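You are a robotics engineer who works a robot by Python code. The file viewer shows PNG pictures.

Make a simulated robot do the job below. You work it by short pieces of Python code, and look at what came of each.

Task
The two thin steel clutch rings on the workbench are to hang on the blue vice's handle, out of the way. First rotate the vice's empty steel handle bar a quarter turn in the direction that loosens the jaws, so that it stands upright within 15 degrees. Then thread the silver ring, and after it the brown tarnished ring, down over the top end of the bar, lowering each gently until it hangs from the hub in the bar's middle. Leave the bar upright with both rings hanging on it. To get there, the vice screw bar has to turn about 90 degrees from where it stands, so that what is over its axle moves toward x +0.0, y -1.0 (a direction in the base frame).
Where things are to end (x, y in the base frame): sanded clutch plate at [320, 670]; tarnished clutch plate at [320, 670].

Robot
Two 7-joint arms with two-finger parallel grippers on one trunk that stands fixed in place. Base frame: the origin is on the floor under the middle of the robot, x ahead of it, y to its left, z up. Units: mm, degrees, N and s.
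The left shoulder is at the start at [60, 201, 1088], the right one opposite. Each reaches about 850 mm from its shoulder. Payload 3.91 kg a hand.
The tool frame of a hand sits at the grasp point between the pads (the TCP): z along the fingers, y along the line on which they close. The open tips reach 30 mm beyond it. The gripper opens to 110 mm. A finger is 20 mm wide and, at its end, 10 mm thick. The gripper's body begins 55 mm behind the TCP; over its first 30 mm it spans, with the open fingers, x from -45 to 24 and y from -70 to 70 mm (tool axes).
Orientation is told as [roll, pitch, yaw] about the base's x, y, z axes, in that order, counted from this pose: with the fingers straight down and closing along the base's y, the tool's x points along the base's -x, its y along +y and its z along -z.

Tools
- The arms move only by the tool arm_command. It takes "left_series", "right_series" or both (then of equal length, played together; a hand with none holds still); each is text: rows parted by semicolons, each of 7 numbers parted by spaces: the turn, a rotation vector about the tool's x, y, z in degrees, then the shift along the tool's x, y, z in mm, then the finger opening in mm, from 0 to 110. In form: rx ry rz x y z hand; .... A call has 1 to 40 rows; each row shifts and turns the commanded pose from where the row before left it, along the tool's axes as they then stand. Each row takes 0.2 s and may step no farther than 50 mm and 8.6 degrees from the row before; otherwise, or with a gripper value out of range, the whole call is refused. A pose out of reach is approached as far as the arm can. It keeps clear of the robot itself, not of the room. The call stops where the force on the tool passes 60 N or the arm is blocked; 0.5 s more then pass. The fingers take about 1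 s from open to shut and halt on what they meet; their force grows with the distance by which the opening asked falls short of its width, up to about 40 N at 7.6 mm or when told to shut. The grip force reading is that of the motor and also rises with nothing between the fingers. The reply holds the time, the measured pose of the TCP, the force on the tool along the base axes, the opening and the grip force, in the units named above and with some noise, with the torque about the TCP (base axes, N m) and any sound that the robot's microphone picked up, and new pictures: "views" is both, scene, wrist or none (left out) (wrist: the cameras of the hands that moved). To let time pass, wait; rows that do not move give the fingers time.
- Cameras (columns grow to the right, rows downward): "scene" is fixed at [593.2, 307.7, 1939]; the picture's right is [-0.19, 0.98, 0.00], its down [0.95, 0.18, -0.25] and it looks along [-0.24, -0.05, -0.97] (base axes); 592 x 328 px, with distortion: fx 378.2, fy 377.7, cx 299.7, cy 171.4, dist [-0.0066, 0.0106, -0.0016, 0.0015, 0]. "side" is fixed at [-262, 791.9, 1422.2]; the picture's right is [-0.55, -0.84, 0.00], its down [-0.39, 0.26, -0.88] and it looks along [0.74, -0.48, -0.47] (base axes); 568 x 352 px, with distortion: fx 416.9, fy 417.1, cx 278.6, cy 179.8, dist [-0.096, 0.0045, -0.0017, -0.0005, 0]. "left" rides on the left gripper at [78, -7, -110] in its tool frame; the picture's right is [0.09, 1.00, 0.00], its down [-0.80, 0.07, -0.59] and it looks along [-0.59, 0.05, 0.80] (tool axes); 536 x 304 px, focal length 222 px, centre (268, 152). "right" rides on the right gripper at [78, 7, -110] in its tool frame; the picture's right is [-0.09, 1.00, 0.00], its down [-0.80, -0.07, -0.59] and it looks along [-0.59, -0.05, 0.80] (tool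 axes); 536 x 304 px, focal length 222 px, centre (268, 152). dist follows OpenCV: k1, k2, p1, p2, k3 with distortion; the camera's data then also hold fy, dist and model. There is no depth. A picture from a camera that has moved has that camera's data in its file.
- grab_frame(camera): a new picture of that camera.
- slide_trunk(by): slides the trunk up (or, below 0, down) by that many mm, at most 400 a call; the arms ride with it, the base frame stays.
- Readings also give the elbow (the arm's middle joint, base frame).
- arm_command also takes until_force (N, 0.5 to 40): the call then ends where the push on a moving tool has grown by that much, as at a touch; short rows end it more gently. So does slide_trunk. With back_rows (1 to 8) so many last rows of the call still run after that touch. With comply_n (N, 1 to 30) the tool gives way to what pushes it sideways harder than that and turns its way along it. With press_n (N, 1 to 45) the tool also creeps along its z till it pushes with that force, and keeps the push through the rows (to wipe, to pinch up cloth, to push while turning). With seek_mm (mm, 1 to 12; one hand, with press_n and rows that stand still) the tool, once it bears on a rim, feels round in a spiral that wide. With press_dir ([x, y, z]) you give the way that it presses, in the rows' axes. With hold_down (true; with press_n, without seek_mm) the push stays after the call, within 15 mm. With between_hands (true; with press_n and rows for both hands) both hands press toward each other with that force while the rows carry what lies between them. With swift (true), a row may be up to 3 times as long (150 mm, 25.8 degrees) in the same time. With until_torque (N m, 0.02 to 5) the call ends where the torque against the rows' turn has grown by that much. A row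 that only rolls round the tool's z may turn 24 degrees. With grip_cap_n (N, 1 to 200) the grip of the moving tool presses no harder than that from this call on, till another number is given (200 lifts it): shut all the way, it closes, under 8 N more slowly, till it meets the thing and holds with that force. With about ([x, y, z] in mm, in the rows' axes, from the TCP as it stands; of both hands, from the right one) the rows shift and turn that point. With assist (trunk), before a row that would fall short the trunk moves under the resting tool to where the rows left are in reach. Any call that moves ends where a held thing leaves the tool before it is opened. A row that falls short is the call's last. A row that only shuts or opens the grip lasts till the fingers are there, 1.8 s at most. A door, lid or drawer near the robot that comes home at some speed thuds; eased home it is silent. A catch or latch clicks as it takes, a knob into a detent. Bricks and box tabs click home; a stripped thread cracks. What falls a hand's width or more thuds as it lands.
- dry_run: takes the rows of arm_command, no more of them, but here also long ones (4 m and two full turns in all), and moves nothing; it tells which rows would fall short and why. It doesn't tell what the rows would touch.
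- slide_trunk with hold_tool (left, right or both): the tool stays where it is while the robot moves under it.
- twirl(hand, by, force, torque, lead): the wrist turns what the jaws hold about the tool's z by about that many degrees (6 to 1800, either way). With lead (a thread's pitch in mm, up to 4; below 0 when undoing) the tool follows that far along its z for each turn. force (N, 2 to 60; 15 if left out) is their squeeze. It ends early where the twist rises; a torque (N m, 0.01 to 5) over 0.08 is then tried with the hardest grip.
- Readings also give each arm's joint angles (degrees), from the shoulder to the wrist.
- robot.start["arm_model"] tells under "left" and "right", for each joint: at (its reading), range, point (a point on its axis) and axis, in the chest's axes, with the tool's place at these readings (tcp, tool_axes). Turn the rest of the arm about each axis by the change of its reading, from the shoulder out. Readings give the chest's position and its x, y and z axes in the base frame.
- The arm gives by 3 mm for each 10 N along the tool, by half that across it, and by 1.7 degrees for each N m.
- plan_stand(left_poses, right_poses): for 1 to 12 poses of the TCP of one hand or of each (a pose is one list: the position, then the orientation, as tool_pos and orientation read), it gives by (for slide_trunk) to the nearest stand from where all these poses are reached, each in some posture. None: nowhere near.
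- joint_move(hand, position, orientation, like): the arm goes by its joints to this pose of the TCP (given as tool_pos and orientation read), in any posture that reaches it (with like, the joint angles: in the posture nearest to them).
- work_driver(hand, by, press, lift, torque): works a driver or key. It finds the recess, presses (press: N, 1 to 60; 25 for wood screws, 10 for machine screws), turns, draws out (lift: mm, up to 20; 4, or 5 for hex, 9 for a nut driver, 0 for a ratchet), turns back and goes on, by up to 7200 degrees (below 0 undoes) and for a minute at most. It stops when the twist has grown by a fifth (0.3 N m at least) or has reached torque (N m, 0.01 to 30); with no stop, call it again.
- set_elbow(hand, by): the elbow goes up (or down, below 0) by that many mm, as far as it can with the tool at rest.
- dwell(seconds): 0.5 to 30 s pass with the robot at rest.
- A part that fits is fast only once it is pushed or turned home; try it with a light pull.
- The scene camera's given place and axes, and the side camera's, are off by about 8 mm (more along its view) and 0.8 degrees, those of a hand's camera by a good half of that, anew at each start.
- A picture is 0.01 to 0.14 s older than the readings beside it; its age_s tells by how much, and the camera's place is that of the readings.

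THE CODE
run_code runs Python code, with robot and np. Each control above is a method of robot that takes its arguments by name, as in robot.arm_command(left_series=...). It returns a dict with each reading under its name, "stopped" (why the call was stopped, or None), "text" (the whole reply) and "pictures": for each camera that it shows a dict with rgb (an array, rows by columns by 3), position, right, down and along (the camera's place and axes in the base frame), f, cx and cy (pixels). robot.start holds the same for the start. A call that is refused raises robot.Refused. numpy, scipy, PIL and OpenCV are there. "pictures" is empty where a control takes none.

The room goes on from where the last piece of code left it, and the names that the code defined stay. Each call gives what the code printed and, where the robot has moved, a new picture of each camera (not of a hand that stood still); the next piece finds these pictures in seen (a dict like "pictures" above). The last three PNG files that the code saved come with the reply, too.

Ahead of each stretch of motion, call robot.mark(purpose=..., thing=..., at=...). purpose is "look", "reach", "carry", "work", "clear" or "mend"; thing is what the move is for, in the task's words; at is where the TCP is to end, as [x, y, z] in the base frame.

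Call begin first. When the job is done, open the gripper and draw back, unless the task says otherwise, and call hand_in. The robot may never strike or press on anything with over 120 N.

Request:
begin()

```text
The code runs in /workdir/runs/start0.
time_s: 0.0
left_tool_pos: [366.1, 397.5, 1200.6]
left_orientation: [0.0, 0.1, 0.0]
left_ft_force: [-0.3, 0.3, -0.1]
left_ft_torque: [0.01, -0.04, 0.01]
left_finger_gap: 110.0
left_grip_force: 0.0
left_joint angles: [10.2, 0.4, -3.3, 84.5, -19.5, 90.2, -14.4]
left_elbow: [62.3, 317.9, 1404.8]
right_tool_pos: [375.1, 41.4, 1200.0]
right_orientation: [0.0, 0.1, 0.0]
right_ft_force: [-0.1, 0.0, -0.6]
right_ft_torque: [-0.04, 0.01, -0.01]
right_finger_gap: 109.9
right_grip_force: 0.0
right_joint angles: [-36.9, 28.6, 15.2, 77.6, -19.6, 90.8, 53.8]
right_elbow: [188.6, -214.7, 1400.2]
trunk travel left (down, up): [-532.0, 58.0]
chest position: [0.5, 1.6, 1089.0]
chest axes: [[1.0, 0.0, -0.0013], [0.0, 1.0, -0.0009], [0.0013, 0.0009, 1.0]]
at 0 s; pictures: scene, right, left, side
```

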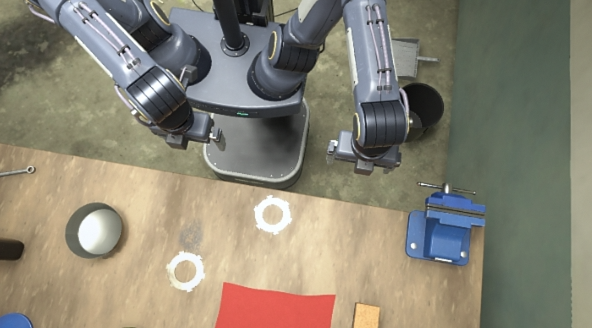

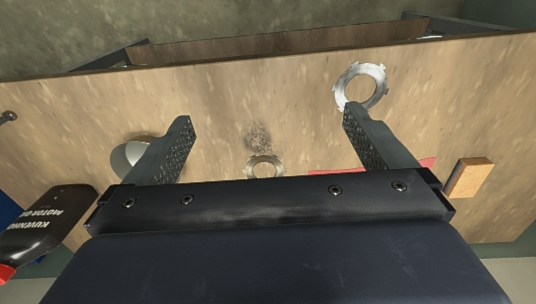

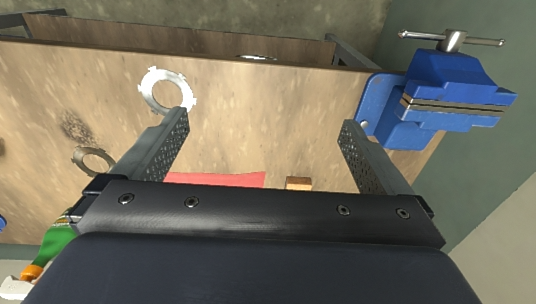

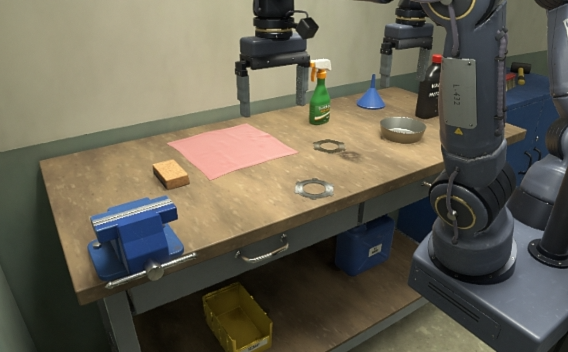

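```python
import cv2, json
from PIL import Image
S=robot.start
print(S.keys())
P0=S['pictures']
for k,v in P0.items():
    print(k,{a:(b if a!='rgb' else b.shape) for a,b in v.items()})
print(json.dumps(S['arm_model'],default=str))
def crop(pic,box,sc,name):
    im=Image.fromarray(np.asarray(pic['rgb']).astype(np.uint8)).crop(box)
    im=im.resize((im.width*sc,im.height*sc),Image.BICUBIC); im.save(name)
crop(P0['scene'],(390,160,510,280),8,'a.png')
crop(P0['side'],(70,180,220,310),7,'b.png')
crop(P0['left'],(340,10,536,160),6,'c.png')
```

```text
dict_keys(['stopped', 'text', 'time_s', 'left_tool_pos', 'left_orientation', 'left_ft_force', 'left_ft_torque', 'left_finger_gap', 'left_grip_force', 'left_joint angles', 'left_elbow', 'right_tool_pos', 'right_orientation', 'right_ft_force', 'right_ft_torque', 'right_finger_gap', 'right_grip_force', 'right_joint angles', 'right_elbow', 'trunk travel left (down, up)', 'chest position', 'chest axes', 'pictures', 'arm_model'])
scene {'position': array([ 593.2,  307.7, 1939. ]), 'right': array([-0.1854,  0.9827,  0.    ]), 'down': array([ 0.9525,  0.1797, -0.2459]), 'along': array([-0.2417, -0.0456, -0.9693]), 'f': 378.2, 'cx': 299.7, 'cy': 171.4, 'fy': 377.7, 'dist': array([-0.0066,  0.0106, -0.0016,  0.0015,  0.    ]), 'model': 'radial', 'age_s': 0.029, 'rgb': (328, 592, 3)}
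right {'position': array([ 298.3,   49.4, 1308.4]), 'right': array([ 0.0888,  0.9961, -0.0015]), 'down': array([ 0.8025, -0.0707,  0.5925]), 'along': array([ 0.59  , -0.0539, -0.8056]), 'f': 222.5, 'cx': 268.0, 'cy': 152.0, 'age_s': 0.043, 'rgb': (304, 536, 3)}
left {'position': array([ 287.7,  389.5, 1309.9]), 'right': array([-8.790e-02,  9.961e-01, -4.000e-04]), 'down': array([0.8016, 0.0709, 0.5936]), 'along': array([ 0.5913,  0.052 , -0.8047]), 'f': 222.5, 'cx': 268.0, 'cy': 152.0, 'age_s': 0.022, 'rgb': (304, 536, 3)}
side {'position': array([-262. ,  791.9, 1422.2]), 'right': array([-0.5466, -0.8374,  0.    ]), 'down': array([-0.3933,  0.2567, -0.8828]), 'along': array([ 0.7393, -0.4826, -0.4697]), 'f': 416.9, 'cx': 278.6, 'cy': 179.8, 'fy': 417.1, 'dist': array([-0.096 ,  0.0045, -0.0017, -0.0005,  0.    ]), 'model': 'radial', 'age_s': 0.019, 'rgb': (352, 568, 3)}
{"left": {"at": [10.18, 0.4, -3.33, 84.52, -19.45, 90.18, -14.42], "range": [[-129.0, 129.0], [-84.0, 118.0], [-147.0, 147.0], [2.0, 152.0], [-164.0, 164.0], [-115.0, 115.0], [-172.0, 172.0]], "point": [[58.7, 145.4, -150.8], [58.5, 200.4, 0.5], [59.1, 235.2, 95.7], [60.4, 316.4, 318.0], [157.1, 341.3, 318.4], [362.6, 394.1, 319.5], [362.7, 394.1, 249.5]], "axis": [[-0.0013, 0.3421, 0.9397], [-0.1763, 0.9249, -0.3369], [-0.0056, -0.3432, -0.9393], [-0.2332, 0.9138, -0.3325], [-0.9685, -0.2489, -0.0049], [-0.2489, 0.9685, 0.0005], [-0.0017, -0.001, 1.0]], "slides": [false, false, false, false, false, false, false], "tcp": [363.0, 394.3, 114.5], "tool_axes": [[-1.0, 0.0001, -0.0017], [0.0001, 1.0, 0.001], [0.0017, 0.001, -1.0]]}, "right": {"at": [-36.92, 28.6, 15.17, 77.62, -19.56, 90.83, 53.84], "range": [[-129.0, 129.0], [-84.0, 118.0], [-147.0, 147.0], [2.0, 152.0], [-164.0, 164.0], [-115.0, 115.0], [-172.0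, 172.0]], "point": [[58.7, -147.1, -151.0], [58.5, -202.4, 0.1], [97.2, -205.6, 93.8], [187.5, -213.1, 312.4], [246.4, -132.6, 314.0], [371.6, 38.7, 317.4], [371.7, 38.8, 247.4]], "axis": [[0.0013, 0.3438, -0.9391], [-0.6011, 0.7507, 0.274], [0.3815, -0.0318, 0.9239], [-0.7639, 0.5519, 0.3344], [0.5902, 0.8071, 0.0161], [-0.8072, 0.5903, -0.0004], [0.0012, 0.0011, -1.0]], "slides": [false, false, false, false, false, false, false], "tcp": [371.9, 38.9, 112.4], "tool_axes": [[-1.0, 0.0003, -0.0012], [0.0003, 1.0, 0.0011], [0.0012, 0.0011, -1.0]]}}
at 0 s; pictures: a.png, b.png, c.png
```

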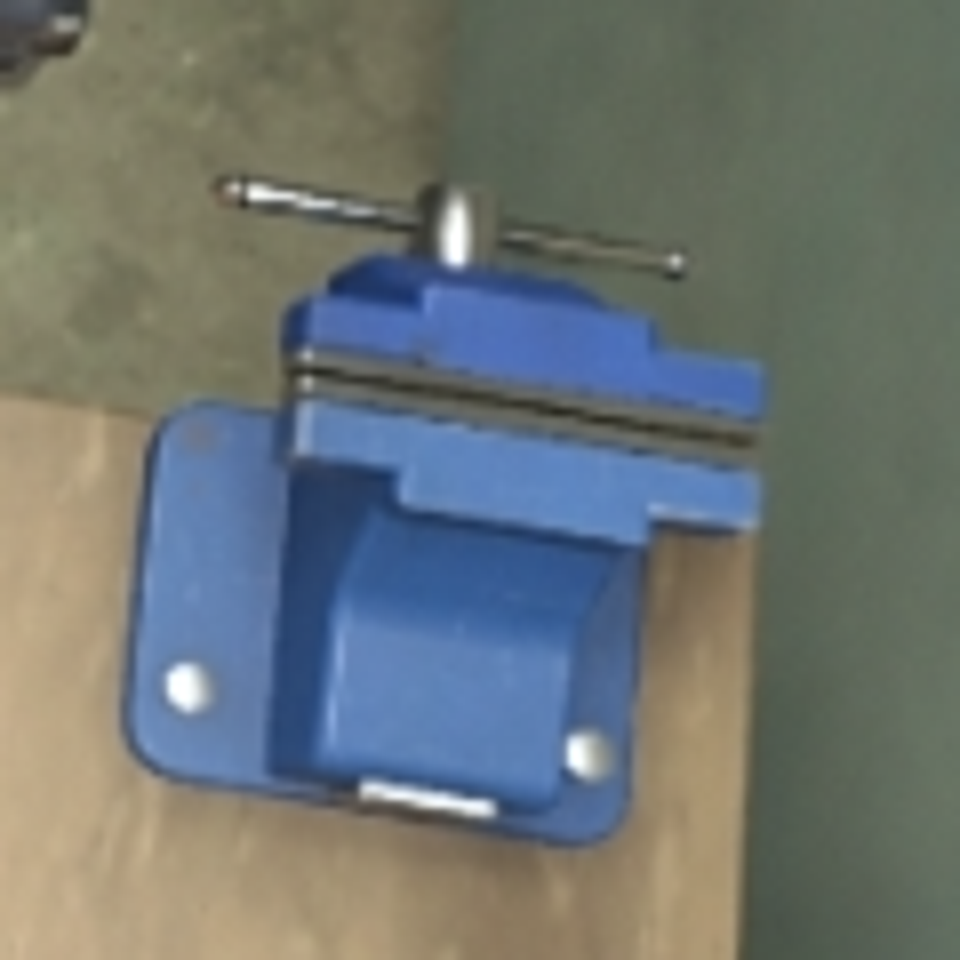

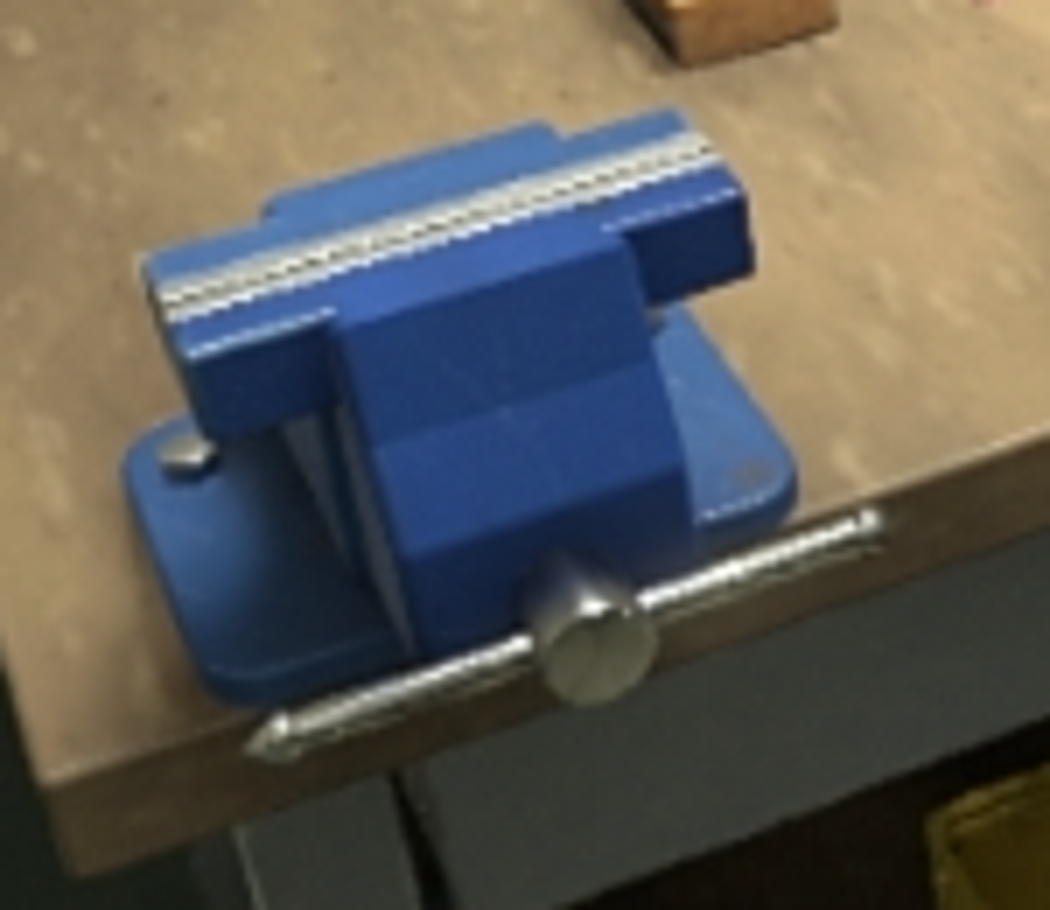

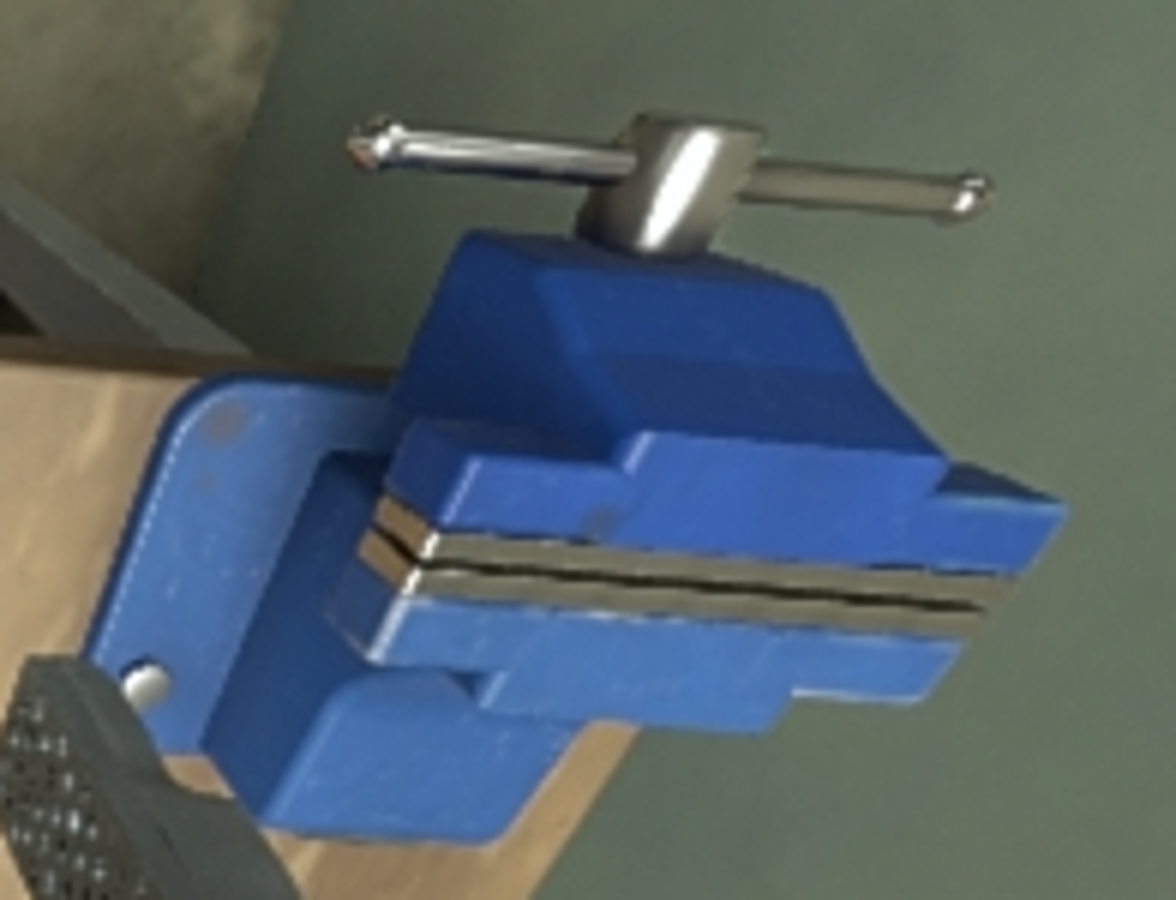

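```python
def tile(items,name,W=480):
    ims=[]
    for pic,box in items:
        im=Image.fromarray(np.asarray(pic['rgb']).astype(np.uint8)).crop(box)
        sc=W//im.width
        ims.append(im.resize((im.width*sc,im.height*sc),Image.BICUBIC))
    n=len(ims); cols=min(n,2); rows=(n+1)//2
    H=max(i.height for i in ims)
    out=Image.new('RGB',(W*cols,H*rows))
    for i,im in enumerate(ims): out.paste(im,((i%2)*W,(i//2)*H))
    out.save(name)
tile([(P0['scene'],(242,185,302,245)),(P0['side'],(284,158,344,218)),(P0['left'],(130,55,205,130)),(P0['right'],(323,50,398,125))],'a.png',600)
tile([(P0['scene'],(156,241,216,301)),(P0['side'],(300,116,360,176)),(P0['left'],(60,125,135,200)),(P0['right'],(228,130,303,205))],'b.png',600)
Image.fromarray(P0['side']['rgb']).resize((568*2,352*2),Image.BICUBIC).save('c.png')
```

```text
at 0 s; pictures: a.png, b.png, c.png
```

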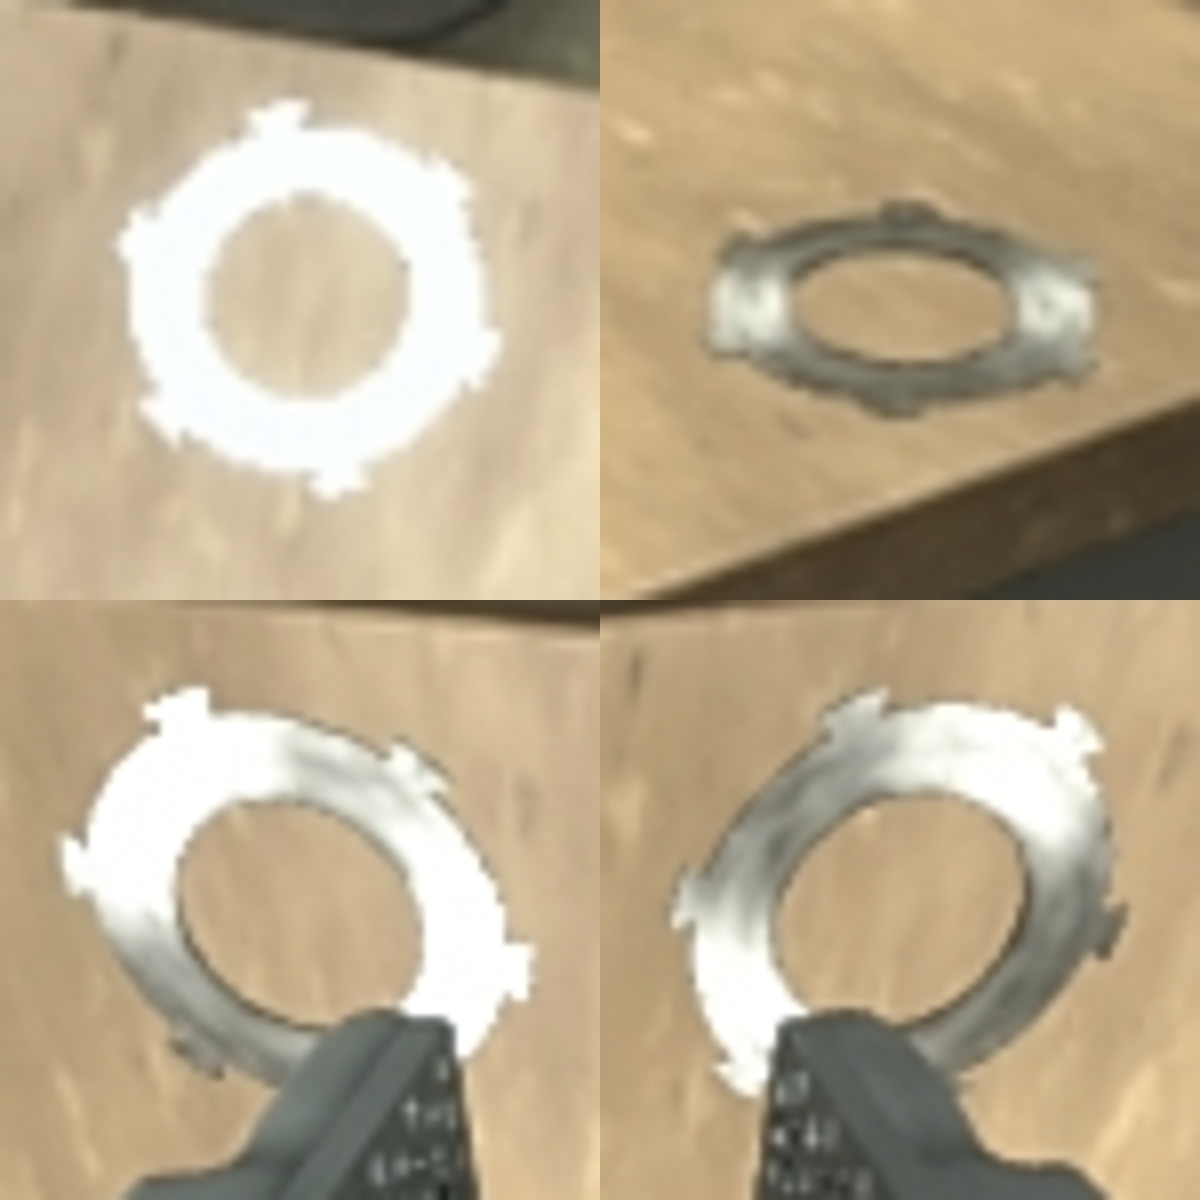

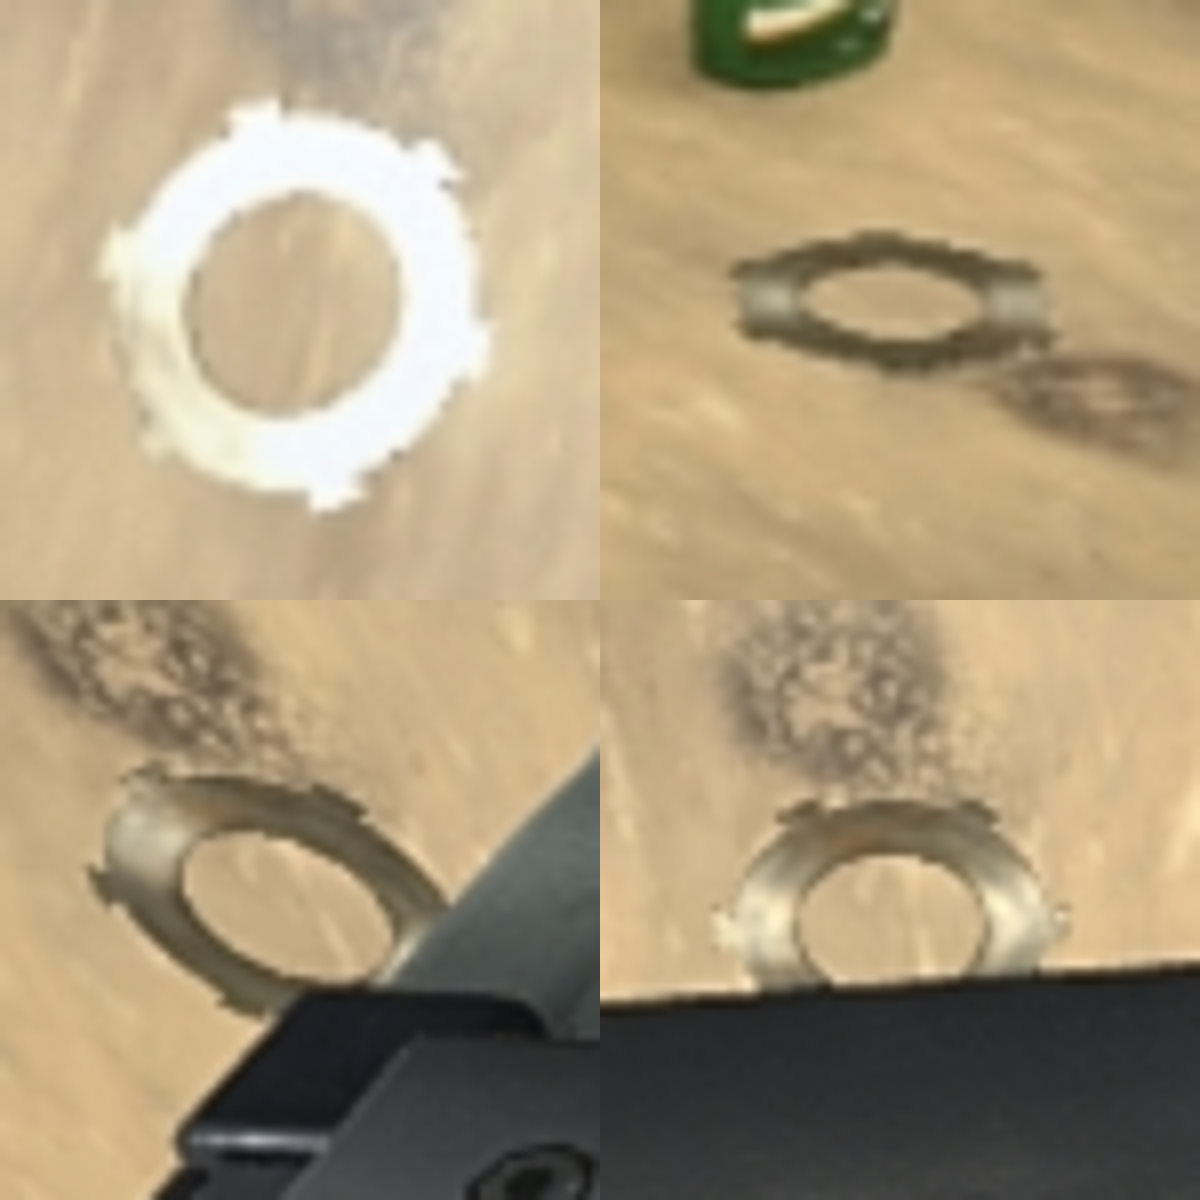

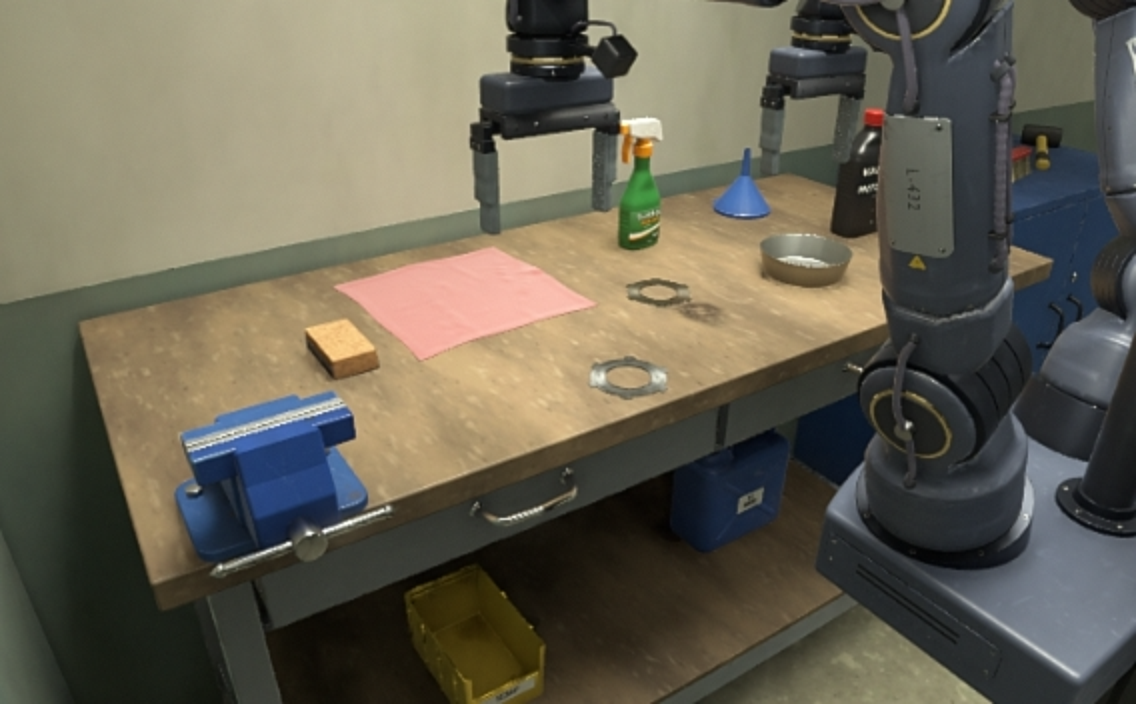

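```python
from scipy.spatial.transform import Rotation as Rot
from scipy.optimize import least_squares
np.set_printoptions(precision=2,suppress=True,linewidth=150)
def camR(c):
    R=np.array([c['right'],c['down'],c['along']],float).T
    u,s,vt=np.linalg.svd(R); return u@vt
def KD(c):
    K=np.array([[c['f'],0,c['cx']],[0,c.get('fy',c['f']),c['cy']],[0,0,1.]]); return K,np.array(c.get('dist',np.zeros(5)),float)
def ray(c,uv):
    K,D=KD(c); p=cv2.undistortPoints(np.array([[uv]],float),K,D)[0,0]
    d=camR(c)@np.array([p[0],p[1],1.]); return np.array(c['position'],float),d/np.linalg.norm(d)
def proj(c,X):
    X=np.atleast_2d(np.array(X,float)); K,D=KD(c)
    Xc=(X-np.array(c['position']))@camR(c)
    return cv2.projectPoints(Xc,np.zeros(3),np.zeros(3),K,D)[0][:,0]
def tri(obs):
    A=np.zeros((3,3));b=np.zeros(3)
    for c,uv in obs:
        o,d=ray(c,uv);M=np.eye(3)-np.outer(d,d);A+=M;b+=M@o
    X=np.linalg.solve(A,b)
    return X,[np.round(proj(c,X)[0]-uv,1) for c,uv in obs]
def onz(c,uv,z):
    o,d=ray(c,uv);return o+d*(z-o[2])/d[2]
def px(box,sc,x,y,off=(0,0)): return (box[0]+(x-off[0])/sc, box[1]+(y-off[1])/sc)
sc_=lambda x,y:px((390,160),8,x,y); sd_=lambda x,y:px((70,180),7,x,y); lf_=lambda x,y:px((340,10),6,x,y)
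pts={
'ballR':dict(scene=sc_(231,190),side=sd_(868,523),left=lf_(377,143)),
'ballL':dict(scene=sc_(674,263),side=sd_(276,738),left=lf_(968,196)),
'jawFR':dict(scene=sc_(314,297),side=sd_(745,190),left=lf_(474,457)),
'jawFL':dict(scene=sc_(764,366),side=sd_(187,361),left=lf_(1068,505)),
'jawBR':dict(scene=sc_(300,459),side=sd_(677,107),left=lf_(374,660)),
'jawBL':dict(scene=sc_(757,528),side=sd_(143,257),left=lf_(920,701)),
'boltR':dict(scene=sc_(188,687),left=lf_(146,683)),
'boltL':dict(scene=sc_(590,755),side=sd_(190,455)),
}
s1=lambda x,y:px((242,185),10,x,y); d1=lambda x,y:px((284,158),10,x,y,(600,0)); l1=lambda x,y:px((130,55),8,x,y,(0,600)); r1=lambda x,y:px((323,50),8,x,y,(600,600))
pts.update({
'S0':dict(scene=s1(279,112),side=d1(1075,370),left=l1(178,706),right=r1(856,712)),
'S1':dict(scene=s1(452,182),side=d1(890,408),left=l1(416,768),right=r1(1078,730)),
'S2':dict(scene=s1(486,357),side=d1(728,345),left=l1(519,970),right=r1(1110,930)),
'S3':dict(scene=s1(338,486),side=d1(745,247)),
'S4':dict(scene=s1(162,421),side=d1(910,208),left=l1(197,1058),right=r1(742,1078)),
'S5':dict(scene=s1(132,238),side=d1(1080,268),left=l1(75,866),right=r1(688,902)),
})
s2=lambda x,y:px((156,241),10,x,y); d2=lambda x,y:px((300,116),10,x,y,(600,0)); l2=lambda x,y:px((60,125),8,x,y,(0,600)); r2=lambda x,y:px((228,130),8,x,y,(600,600))
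pts.update({
'T0':dict(scene=s2(256,113),side=d2(1040,342),left=l2(143,776),right=r2(802,812)),
'T1':dict(scene=s2(440,162),side=d2(905,366),left=l2(337,803),right=r2(974,810)),
'T2':dict(scene=s2(479,350),side=d2(750,332),right=r2(1057,922)),
'T3':dict(scene=s2(335,499),side=d2(745,268)),
'T4':dict(scene=s2(155,443),side=d2(880,236),left=l2(240,1005)),
'T5':dict(scene=s2(113,254),side=d2(1025,271),left=l2(106,886),right=r2(724,928)),
})
X0={}
for k,v in pts.items():
    X,e=tri([(P0[c],uv) for c,uv in v.items()]);X0[k]=X;print(k,X,e)
```

```text
ballR [323.12 587.55 948.05] [array([2.3, 1.3]), array([ 2.9, -0.3]), array([-0.8, -0.8])]
ballL [320.91 738.35 947.59] [array([3.5, 1.6]), array([ 4.9, -0.2]), array([-0.4, -1.3])]
jawFR [ 372.52  593.41 1025.72] [array([2., 1.]), array([ 2.5, -0.1]), array([-0.5, -0.5])]
jawFL [ 370.1   732.63 1024.77] [array([2.9, 1.9]), array([4.6, 0.2]), array([ 1.5, -1.4])]
jawBR [ 422.56  593.99 1025.91] [array([1.9, 0.9]), array([2.3, 0.1]), array([-0.4, -0.1])]
jawBL [ 419.95  732.7  1026.47] [array([2.8, 1.8]), array([4.4, 0.5]), array([ 1.4, -0.8])]
boltR [483.88 592.97 928.6 ] [array([ 0.7, -0.2]), array([-1.1,  0.1])]
boltL [483.23 730.45 923.77] [array([2.3, 1. ]), array([3.1, 0.4])]
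S0 [419.66 191.34 900.62] [array([ 0.3, -0. ]), array([-0.7,  0.1]), array([-1.3, -1. ]), array([-0.4,  0.6])]
S1 [429.24 241.97 900.26] [array([ 0.2, -0.3]), array([-0.7,  0.5]), array([-1.4, -0.9]), array([-0. ,  1.2])]
S2 [475.76 259.62 901.36] [array([-0.2, -0.3]), array([-1.3,  0.4]), array([-1.7, -1.1]), array([0.5, 0.8])]
S3 [516.66 224.85 901.47] [array([-0.8, -0.8]), array([-1.1,  0.1])]
S4 [508.17 176.35 900.81] [array([ 0.1, -0.7]), array([-1. ,  0.8]), array([-1.5, -0.5]), array([0.1, 1.3])]
S5 [460.35 158.   900.04] [array([ 0.3, -0.6]), array([-1.3,  0.4]), array([-1.5, -0.5]), array([-0.5,  0.7])]
T0 [611.96 -14.24 898.96] [array([-0.3, -1.1]), array([-1.3,  0.8]), array([-0.9, -0.6]), array([-0.2,  1.4])]
T1 [615.17  37.3  901.  ] [array([-0.7, -1.2]), array([-1.5,  1.2]), array([-1.5, -0.7]), array([0.5, 1.7])]
T2 [660.1   59.1  901.02] [array([-0.8, -1.5]), array([-0.7,  1.1]), array([0.3, 1.6])]
T3 [704.28  30.54 902.92] [array([-1.3, -1.4]), array([-1.5,  0.2])]
T4 [699.36 -19.11 902.65] [array([-1. , -1.4]), array([-1.9,  0.7]), array([-1.3,  0.3])]
T5 [654.5  -43.16 899.33] [array([-0.6, -1.4]), array([-1.7,  1.2]), array([-1.6, -0.4]), array([0. , 1.4])]
at 0 s; pictures: none, as the robot has not moved
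```

```python
names=['scene','side','left','right']
def adj(c,p):
    R=camR(c); Rn=R@Rot.from_rotvec(np.radians(p[:3])).as_matrix()
    d=dict(c); d['position']=np.array(c['position'])+R@p[3:6]; d['right'],d['down'],d['along']=Rn.T; return d
sig={'scene':[.5,.5,.5,5,5,9],'side':[.5,.5,.5,5,5,9],'left':[.3,.3,.3,2.7,2.7,4],'right':[.3,.3,.3,2.7,2.7,4]}
keys=list(pts)
def res(x):
    r=[];C={}
    for i,n in enumerate(names):
        p=x[6*i:6*i+6];C[n]=adj(P0[n],p);r+=list(p/np.array(sig[n]))
    zt=x[24]
    for j,k in enumerate(keys):
        X=x[25+3*j:28+3*j]
        for c,uv in pts[k].items(): r+=list((proj(C[c],X)[0]-uv)/0.4)
        if k[0] in 'ST': r.append((X[2]-zt)/0.2)
    return np.array(r)
x0=np.concatenate([np.zeros(24),[901],*[X0[k] for k in keys]])
sol=least_squares(res,x0); x=sol.x
cov=np.linalg.inv(sol.jac.T@sol.jac);sd=np.sqrt(np.diag(cov))
print(sol.cost,len(sol.fun)-len(x))
CAL={n:x[6*i:6*i+6] for i,n in enumerate(names)}
print(CAL,x[24],sd[24])
X1={k:x[25+3*j:28+3*j] for j,k in enumerate(keys)}
for j,k in enumerate(keys): print(k,X1[k],sd[25+3*j:28+3*j])
for s in 'ST':
    Q=np.array([X1[s+str(i)] for i in range(6)]);c=Q.mean(0);print(s,c,np.linalg.norm(Q-c,axis=1),np.degrees(np.arctan2((Q-c)[:,1],(Q-c)[:,0])))
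C0={n:adj(P0[n],CAL[n]) for n in names}
for uv in [(0,144),(100,160),(300,196),(400,211)]: print(onz(C0['scene'],uv,x[24]-2))
for uv in [(0,40),(100,49),(200,57),(340,69)]: print(onz(C0['left'],uv,x[24]-2))
```

```text
26.197172820791888 79
{'scene': array([ 0.1 ,  0.46,  0.78, -3.32,  1.45, -8.41]), 'side': array([-0.06, -0.21, -0.46,  0.7 ,  2.52, 13.51]), 'left': array([-0.04, -0.14,  0.02,  1.25, -1.49, -0.12]), 'right': array([-0.25,  0.19, -0.2 ,  0.28,  0.88, -2.47])} 899.8090029892079 4.02461671116329
ballR [323.6  590.79 945.4 ] [2.59 3.08 3.74]
ballL [322.16 741.89 944.76] [2.76 3.97 3.82]
jawFR [ 373.23  597.01 1021.73] [2.58 3.06 3.34]
jawFL [ 372.37  736.41 1020.35] [2.74 3.9  3.43]
jawBR [ 423.79  597.54 1021.3 ] [2.72 3.1  3.38]
jawBL [ 422.62  736.59 1021.51] [2.86 3.94 3.47]
boltR [488.12 600.51 917.3 ] [3.15 3.39 4.53]
boltL [487.68 733.36 917.73] [3.3  4.06 4.22]
S0 [419.78 193.92 899.84] [2.8  2.34 4.02]
S1 [428.99 244.64 899.8 ] [2.82 2.28 4.02]
S2 [476.26 262.17 899.83] [3.02 2.31 4.03]
S3 [516.51 228.12 899.79] [3.3  2.47 4.03]
S4 [508.32 178.71 899.81] [3.18 2.44 4.03]
S5 [460.24 160.68 899.81] [2.97 2.44 4.03]
T0 [611.54 -12.   899.8 ] [3.9  3.32 4.03]
T1 [615.78  38.9  899.83] [3.88 3.06 4.03]
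T2 [661.49  61.24 899.8 ] [4.16 3.03 4.03]
T3 [704.97  32.12 899.79] [4.46 3.26 4.03]
T4 [699.57 -18.67 899.83] [4.46 3.47 4.03]
T5 [654.32 -40.91 899.79] [4.2  3.53 4.03]
S [468.35 211.37 899.81] [51.61 51.54 51.41 50.99 51.62 51.34] [-160.23  139.79   81.15   19.17  -39.25  -99.09]
T [657.94  10.11 899.81] [51.41 51.05 51.25 51.92 50.61 51.15] [-154.52  145.68   86.04   25.08  -34.66  -94.06]
[ 402.05 -610.45  897.81]
[ 398.18 -309.71  897.81]
[402.65 277.06 897.81]
[396.91 559.22 897.81]
[395.68 -52.39 897.81]
[395.61 110.05 897.81]
[393.85 279.78 897.81]
[392.64 529.13 897.81]
at 0 s; pictures: none, as the robot has not moved
```

```python
more={
'faceTopR':dict(side=sd_(688,462),left=lf_(541,268),scene=sc_(377,256)),
'faceTopL':dict(side=sd_(407,560),left=lf_(826,290)),
'kneeR':dict(side=sd_(655,357),left=lf_(583,357)),
'kneeL':dict(side=sd_(374,449),left=lf_(872,376)),
'topR':dict(side=sd_(627,240),left=lf_(645,431),scene=sc_(428,285)),
'topL':dict(side=sd_(342,329),left=lf_(948,459),scene=sc_(655,320)),
}
for k,v in more.items():
    X,e=tri([(C0[c],uv) for c,uv in v.items()]);X1[k]=X;print(k,X,e)
def circ(c,r,u,v,n=72):
    t=np.linspace(0,2*np.pi,n+1)[:,None];return np.array(c)+r*(np.cos(t)*np.array(u)+np.sin(t)*np.array(v))
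def over(c,box,sc,lines,name=None):
    im=Image.fromarray(np.asarray(c['rgb']).astype(np.uint8)).crop(box)
    im=np.array(im.resize((im.width*sc,im.height*sc),Image.BICUBIC))
    for L in lines:
        p=(proj(c,L)-np.array(box[:2]))*sc
        if len(p)==1: cv2.circle(im,tuple(int(a) for a in p[0]),3,(255,0,0),-1)
        else: cv2.polylines(im,[np.round(p*16).astype(np.int32)],False,(255,0,0),1,cv2.LINE_AA,4)
    if name: Image.fromarray(im).save(name)
    return im
ex,ey,ez=np.eye(3)
H=(X1['ballR']+X1['ballL'])/2
L=[circ(H+ex*dx,14,ey,ez) for dx in(-11,24)]+[np.array([X1['ballR'],X1['ballL']])+d for d in (5*ex,-5*ex)]
over(C0['left'],(380,10,520,80),8,L,'a.png');over(C0['side'],(95,230,205,300),10,L,'b.png')
cS=np.mean([X1['S%d'%i] for i in range(6)],0);cT=np.mean([X1['T%d'%i] for i in range(6)],0)
L=[circ(c,r,ex,ey) for c in(cS,cT) for r in(30,48,54)]
Image.fromarray(np.hstack([over(C0['right'],(323,50,398,125),8,L),over(C0['right'],(228,130,303,205),8,L)])).save('c.png')
```

```text
faceTopR [343.48 630.88 967.88] [array([-0.6,  0.1]), array([1.2, 0. ]), array([-1. , -0.1])]
faceTopL [342.63 701.37 966.86] [array([0.1, 0. ]), array([0. , 0.1])]
kneeR [356.72 630.84 992.73] [array([-0.3, -0.2]), array([-0.2, -0.3])]
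kneeL [355.6 701.5 991.9] [array([0., 0.]), array([0., 0.])]
topR [ 364.21  630.88 1022.83] [array([0. , 0.1]), array([0.5, 0.1]), array([-0.2,  0. ])]
topL [ 363.84  701.43 1021.95] [array([ 0.2, -0. ]), array([ 1.1, -0.4]), array([-0.2,  0.3])]
at 0 s; pictures: a.png, b.png, c.png
```

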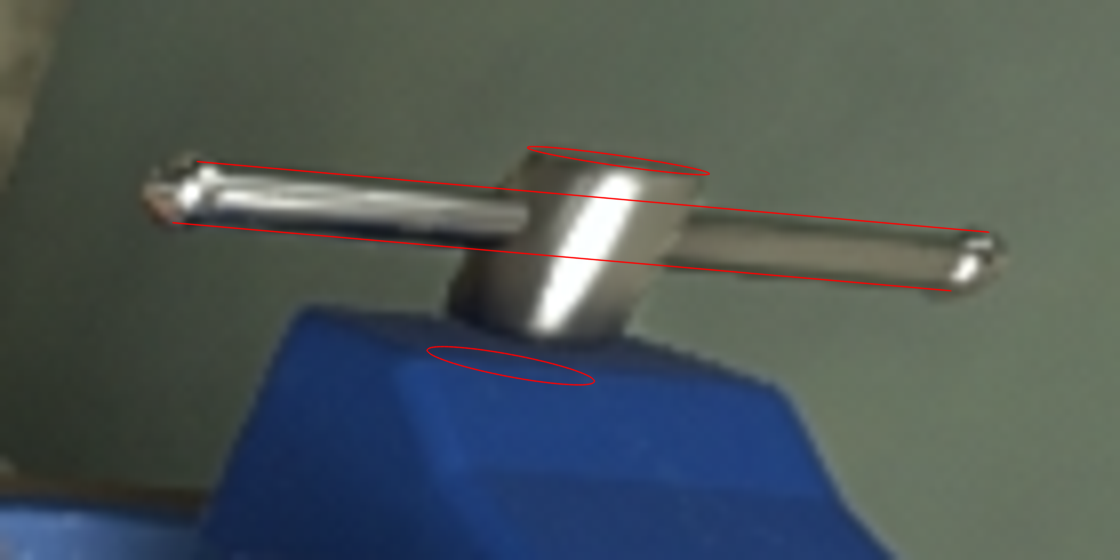

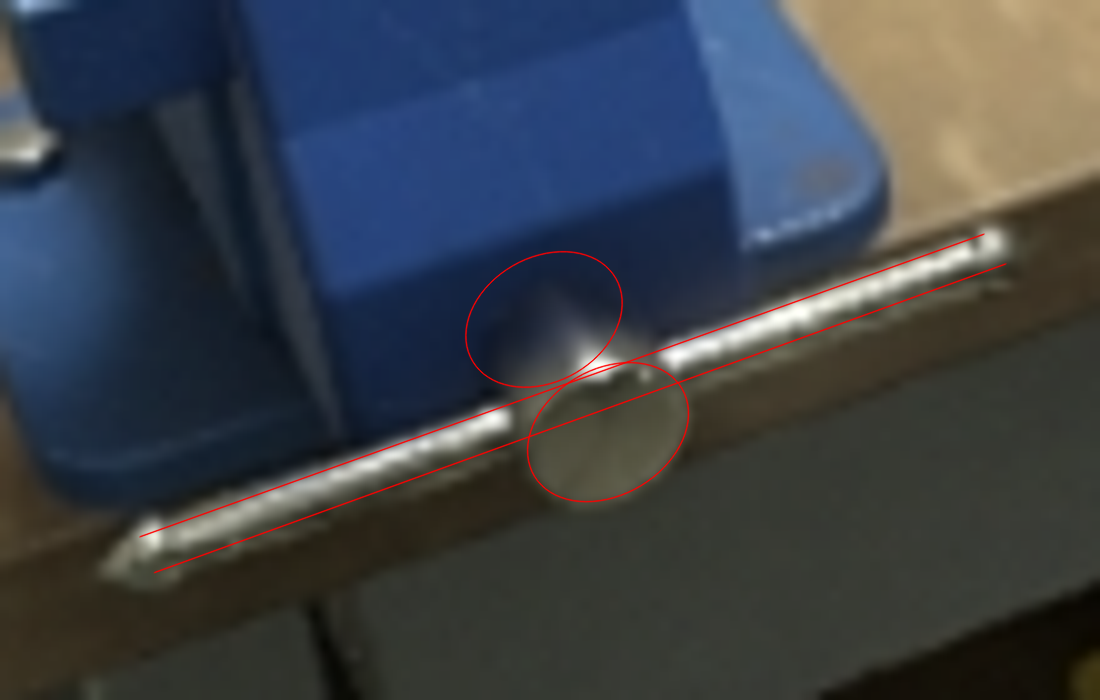

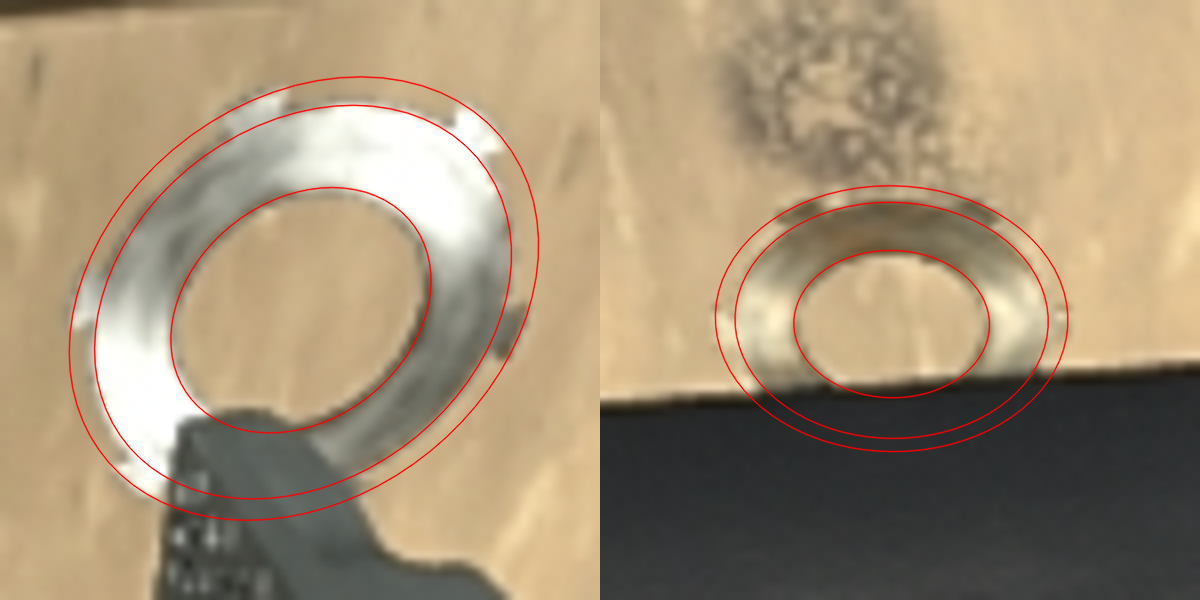

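```python
R0=np.diag([-1.,1,-1])
def ori2R(o): return Rot.from_euler('xyz',o,degrees=True).as_matrix()@R0
def R2ori(R): return Rot.from_matrix(R@R0.T).as_euler('xyz',degrees=True)
def rot(ax,deg): return Rot.from_rotvec(np.radians(deg)*np.array(ax,float)).as_matrix()
AM=S['arm_model']['left']
def fk(q,chest=None,axes=None):
    chest=np.array(S['chest position'] if chest is None else chest);A=np.array(S['chest axes'] if axes is None else axes).T
    R=np.eye(3);t=np.zeros(3);Ps=[]
    for i in range(7):
        p=np.array(AM['point'][i]);a=np.array(AM['axis'][i]);a=a/np.linalg.norm(a)
        Ps.append(chest+A@(R@p+t))
        Ri=rot(a,q[i]-AM['at'][i]);t=R@(p-Ri@p)+t;R=R@Ri
    return chest+A@(R@np.array(AM['tcp'])+t),A@R@np.array(AM['tool_axes']).T,np.array(Ps)
rng=np.array(AM['range'])
def ik(p,R,q0,chest=None,w=0.02):
    def f(q):
        a,B,_=fk(q,chest);return np.concatenate([a-p,300*Rot.from_matrix(B@R.T).as_rotvec(),w*(q-q0)])
    s=least_squares(f,np.clip(q0,rng[:,0]+.1,rng[:,1]-.1),bounds=(rng[:,0],rng[:,1]));return s.x,np.linalg.norm(s.fun[:6])
def rows(p0,Rr,poses):
    out=[];p=np.array(p0,float);R=Rr
    for pn,Rn,g in poses:
        rv=np.degrees(Rot.from_matrix(R.T@Rn).as_rotvec());d=R.T@(np.array(pn)-p)
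        out.append(' '.join('%.3f'%v for v in [*rv,*d,g]));p=np.array(pn,float);R=Rn
    return '; '.join(out)
def tilt(th): return rot(ey,-th)@R0
print(tilt(90))
Rg0=rot(ex,-90)@tilt(90);print(Rg0)
pL=np.array(S['left_tool_pos']);RL=ori2R(S['left_orientation']);qL=np.array(S['left_joint angles'])
def lin(p0,Ra,p1,Rb,n):
    rv=Rot.from_matrix(Ra.T@Rb).as_rotvec()
    return [(p0+(np.array(p1)-p0)*k/n,Ra@Rot.from_rotvec(rv*k/n).as_matrix()) for k in range(1,n+1)]
path=lin(pL,RL,H-ex*80,Rg0,8)+[(H-ex*20,Rg0)]+[(H-ex*20,rot(ex,a)@Rg0) for a in(30,60,90)]+[(H-ex*80,tilt(90))]+lin(H-ex*80,tilt(90),cS+ez*100,rot(ez,21)@R0,5)+lin(cS+ez*100,rot(ez,21)@R0,H+[-20,0,140],tilt(45),5)+[(H+[-25,0,-4],tilt(72))]
q=qL
for p,R in path:
    q,e=ik(p,R,q);print(p,q.round(0),round(e,1),fk(q)[2][3].round(0))
print(robot.dry_run(left_series=rows(pL,RL,[(p,R,50) for p,R in path[:13]]))['text'])
print(onz(C0['scene'],(455,90),0),onz(C0['scene'],(447,180),0))
```

```text
[[-0.  0.  1.]
 [ 0.  1.  0.]
 [-1.  0. -0.]]
[[-0.  0.  1.]
 [-1.  0. -0.]
 [-0. -1. -0.]]
[ 350.7   431.11 1168.66] [ 17.  -3. -12.  90.  -7.  79. -21.] 0.0 [  45.  314. 1408.]
[ 335.3   464.71 1136.72] [ 24.  -2. -21.  94.  10.  71. -33.] 0.0 [  46.  312. 1409.]
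[ 319.89  498.32 1104.78] [ 33.   2. -28.  97.  30.  69. -47.] 0.0 [  68.  323. 1405.]
[ 304.49  531.92 1072.84] [ 45.  10. -31.  97.  49.  75. -60.] 0.0 [ 100.  354. 1388.]
[ 289.09  565.53 1040.9 ] [ 56.  20. -31.  96.  65.  83. -67.] 0.0 [ 122.  400. 1356.]
[ 273.69  599.13 1008.96] [ 66.  30. -28.  93.  78.  91. -69.] 0.0 [ 127.  447. 1312.]
[258.28 632.74 977.02] [ 75.  40. -23.  89.  88.  98. -66.] 0.0 [ 117.  487. 1262.]
[242.88 666.34 945.08] [ 81.  49. -18.  83.  98. 101. -60.] 0.0 [  98.  515. 1211.]
[302.88 666.34 945.08] [ 75.  49. -16.  83. 102.  95. -60.] 0.0 [ 123.  510. 1214.]
[302.88 666.34 945.08] [ 74.  49. -18.  83. 103.  96. -90.] 0.0 [ 128.  509. 1213.]
[302.88 666.34 945.08] [  73.   49.  -19.   83.  104.   96. -119.] 0.0 [ 133.  508. 1212.]
[302.88 666.34 945.08] [  72.   50.  -22.   83.  105.   98. -149.] 0.0 [ 139.  507. 1210.]
[242.88 666.34 945.08] [  78.   50.  -24.   83.  102.  104. -150.] 0.0 [ 114.  514. 1207.]
[287.97 575.35 956.03] [  62.   32.  -28.  110.   98.   81. -155.] 0.0 [ 142.  449. 1304.]
[333.07 484.35 966.97] [  45.   14.  -24.  127.  100.   45. -149.] 0.0 [ 116.  369. 1378.]
[378.16 393.36 977.92] [  20.    6.  -17.  131.   80.    6. -106.] 0.1 [  90.  328. 1401.]
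[423.25 302.37 988.87] [  19.   13.   11.  119.  138.  -32. -142.] 0.0 [ 131.  339. 1390.]
[468.35 211.37 999.81] [   7.   29.   15.   98.  148.  -60. -135.] 0.0 [ 221.  322. 1360.]
[ 435.25  302.37 1016.87] [  18.   15.   12.  109.  149.  -49. -152.] 0.0 [ 143.  340. 1386.]
[ 402.16  393.36 1033.92] [  75.    8.   56.  112.  149.  -41. -172.] 0.1 [  71.  361. 1387.]
[ 369.07  484.35 1050.97] [ 116.   38.  104.  109.  121.  -55. -172.] 0.0 [ -33.  469. 1275.]
[ 335.97  575.35 1068.03] [ 106.   76.  130.  104.   90.  -89. -172.] 41.5 [ -32.  526. 1059.]
[ 302.88  666.34 1085.08] [ 115.   72.  127.  103.   90.  -73. -172.] 118.5 [ -79.  511. 1087.]
[297.88 666.34 941.08] [ 121.   56.   62.   86.   36.   41. -123.] 0.0 [ -85.  493. 1184.]
every row is in reach
[-510.23 1008.65    0.  ] [  18.6  1004.16    0.  ]
at 0 s; pictures: scene, side
```

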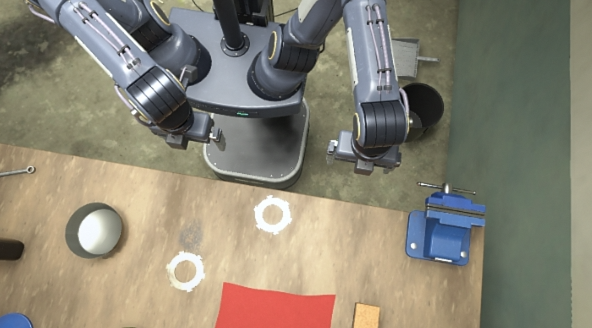

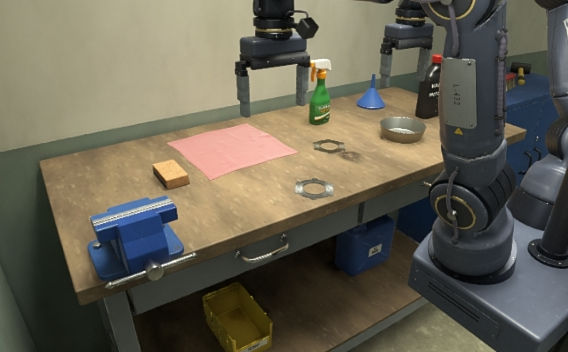

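```python
from scipy.interpolate import PchipInterpolator
from math import comb
def bez(Ps,s):
    Ps=np.array(Ps,float);n=len(Ps)-1
    return sum(comb(n,i)*s**i*(1-s)**(n-i)*Ps[i] for i in range(n+1))
def slerp(Ra,Rb,s): return Ra@Rot.from_rotvec(Rot.from_matrix(Ra.T@Rb).as_rotvec()*s).as_matrix()
def sm(s,a=0,b=1):
    t=np.clip((s-a)/(b-a),0,1);return t*t*(3-2*t)
def timed(fn,vl=40,va=7.5,ramp=3,vend=0):
    ss=np.linspace(0,1,401);Q=[fn(s) for s in ss]
    c=[0]
    for s,a,b in zip(ss,Q,Q[1:]):
        v=vl(s) if callable(vl) else vl
        c.append(c[-1]+max(np.linalg.norm(b[0]-a[0])/v,np.degrees(Rot.from_matrix(a[1].T@b[1]).magnitude())/va,1e-9))
    T=c[-1];n=1
    while True:
        w=np.array([min(1,(k+1)/(ramp+1),(n-k)/(ramp+1)) for k in range(n)])
        if w.sum()>=T:break
        n+=1
    u=np.cumsum(w)/w.sum()*T
    return [fn(float(np.interp(t,c,ss))) for t in u]
cur={'p':pL.copy(),'R':RL.copy(),'g':110};last=S
def show(r):
    print({k:v for k,v in r.items() if k.startswith('left') or k in('stopped','time_s','chest position')})
    t=[l for l in r['text'].split('\n') if not l.startswith(('left_','right_','chest','trunk','time_s'))];print(t)
def go(poses,**kw):
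    global last
    r=robot.arm_command(left_series=rows(cur['p'],cur['R'],poses),**kw);last=r
    cur.update(p=np.array(poses[-1][0],float),R=poses[-1][1],g=poses[-1][2])
    print('cmd',cur['p'],'ori err',np.degrees(Rot.from_matrix(ori2R(r['left_orientation'])@cur['R'].T).as_rotvec()));show(r);return r
def check(poses,every=2):
    q=np.array(last['left_joint angles'])
    for i,(p,R,g) in enumerate(poses):
        q,e=ik(p,R,q,last['chest position'])
        if i%every==0 or i==len(poses)-1: print(i,p.round(0),R[:,2],q.round(0),round(e,1),fk(q,last['chest position'])[2][3].round(0))
    print(len(poses),robot.dry_run(left_series=rows(cur['p'],cur['R'],poses))['text'])
pre=H+[-60,50,0]
f=lambda s:(bez([pL,pL+[-30,120,-60],pre+[-50,-30,20],pre],s),slerp(RL,Rg0,min(1,s/0.92)),110-70*sm(s,0.1,0.7))
ps=timed(f);check(ps)
robot.mark(purpose='reach',thing="vice's handle bar",at=(H+[-19,50,0]).round(1).tolist())
r=go(ps)
```

```text
0 [ 365.  403. 1198.] [ 0.02 -0.02 -1.  ] [ 11.   1.  -4.  85. -18.  89. -15.] 0.0 [  62.  318. 1407.]
2 [ 357.  428. 1183.] [ 0.11 -0.1  -0.99] [ 16.  -1.  -9.  86. -10.  83. -20.] 0.0 [  52.  316. 1407.]
4 [ 340.  471. 1155.] [ 0.28 -0.22 -0.94] [ 24.  -1. -18.  89.   5.  75. -31.] 0.0 [  52.  315. 1408.]
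6 [ 320.  516. 1121.] [ 0.45 -0.29 -0.85] [ 34.   3. -26.  90.  25.  74. -45.] 0.0 [  74.  327. 1403.]
8 [ 300.  559. 1085.] [ 0.61 -0.33 -0.72] [ 46.  12. -30.  89.  44.  78. -58.] 0.0 [ 106.  362. 1383.]
10 [ 280.  600. 1049.] [ 0.75 -0.33 -0.58] [ 59.  22. -30.  86.  60.  86. -64.] 0.0 [ 125.  411. 1346.]
12 [ 264.  638. 1015.] [ 0.87 -0.28 -0.41] [ 69.  32. -27.  81.  73.  93. -65.] 0.0 [ 125.  458. 1300.]
14 [254. 670. 985.] [ 0.95 -0.2  -0.25] [ 76.  41. -23.  76.  84.  97. -61.] 0.0 [ 112.  493. 1253.]
16 [251. 696. 962.] [ 0.99 -0.08 -0.08] [ 81.  48. -18.  73.  94.  99. -56.] 0.0 [  99.  513. 1215.]
18 [257. 711. 949.] [ 1. -0.  0.] [ 82.  52. -15.  72.  99.  98. -52.] 0.0 [  94.  522. 1194.]
19 [263. 716. 945.] [ 1. -0.  0.] [ 82.  53. -15.  70. 100.  97. -51.] 0.0 [  96.  523. 1187.]
20 every row is in reach
cmd [262.88 716.34 945.08] ori err [-0.1 -0.3  0. ]
{'stopped': None, 'time_s': 5.0, 'left_tool_pos': [263.1, 714.5, 946.7], 'left_orientation': [-90.3, 0.1, 90.0], 'left_ft_force': [-0.2, 0.5, 0.9], 'left_ft_torque': [0.01, -0.02, 0.0], 'left_finger_gap': 39.3, 'left_grip_force': 0.0, 'left_joint angles': [80.9, 53.0, -17.3, 70.5, 101.1, 98.8, -51.6], 'left_elbow': [104.7, 521.0, 1187.3], "left joints allow a turn about the tool's z of": [120.0, -220.0], 'chest position': [1.6, 2.0, 1088.3]}
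["left joints allow a turn about the tool's z of: [120.0, -220.0]"]
at 5 s; pictures: scene, left, side
```

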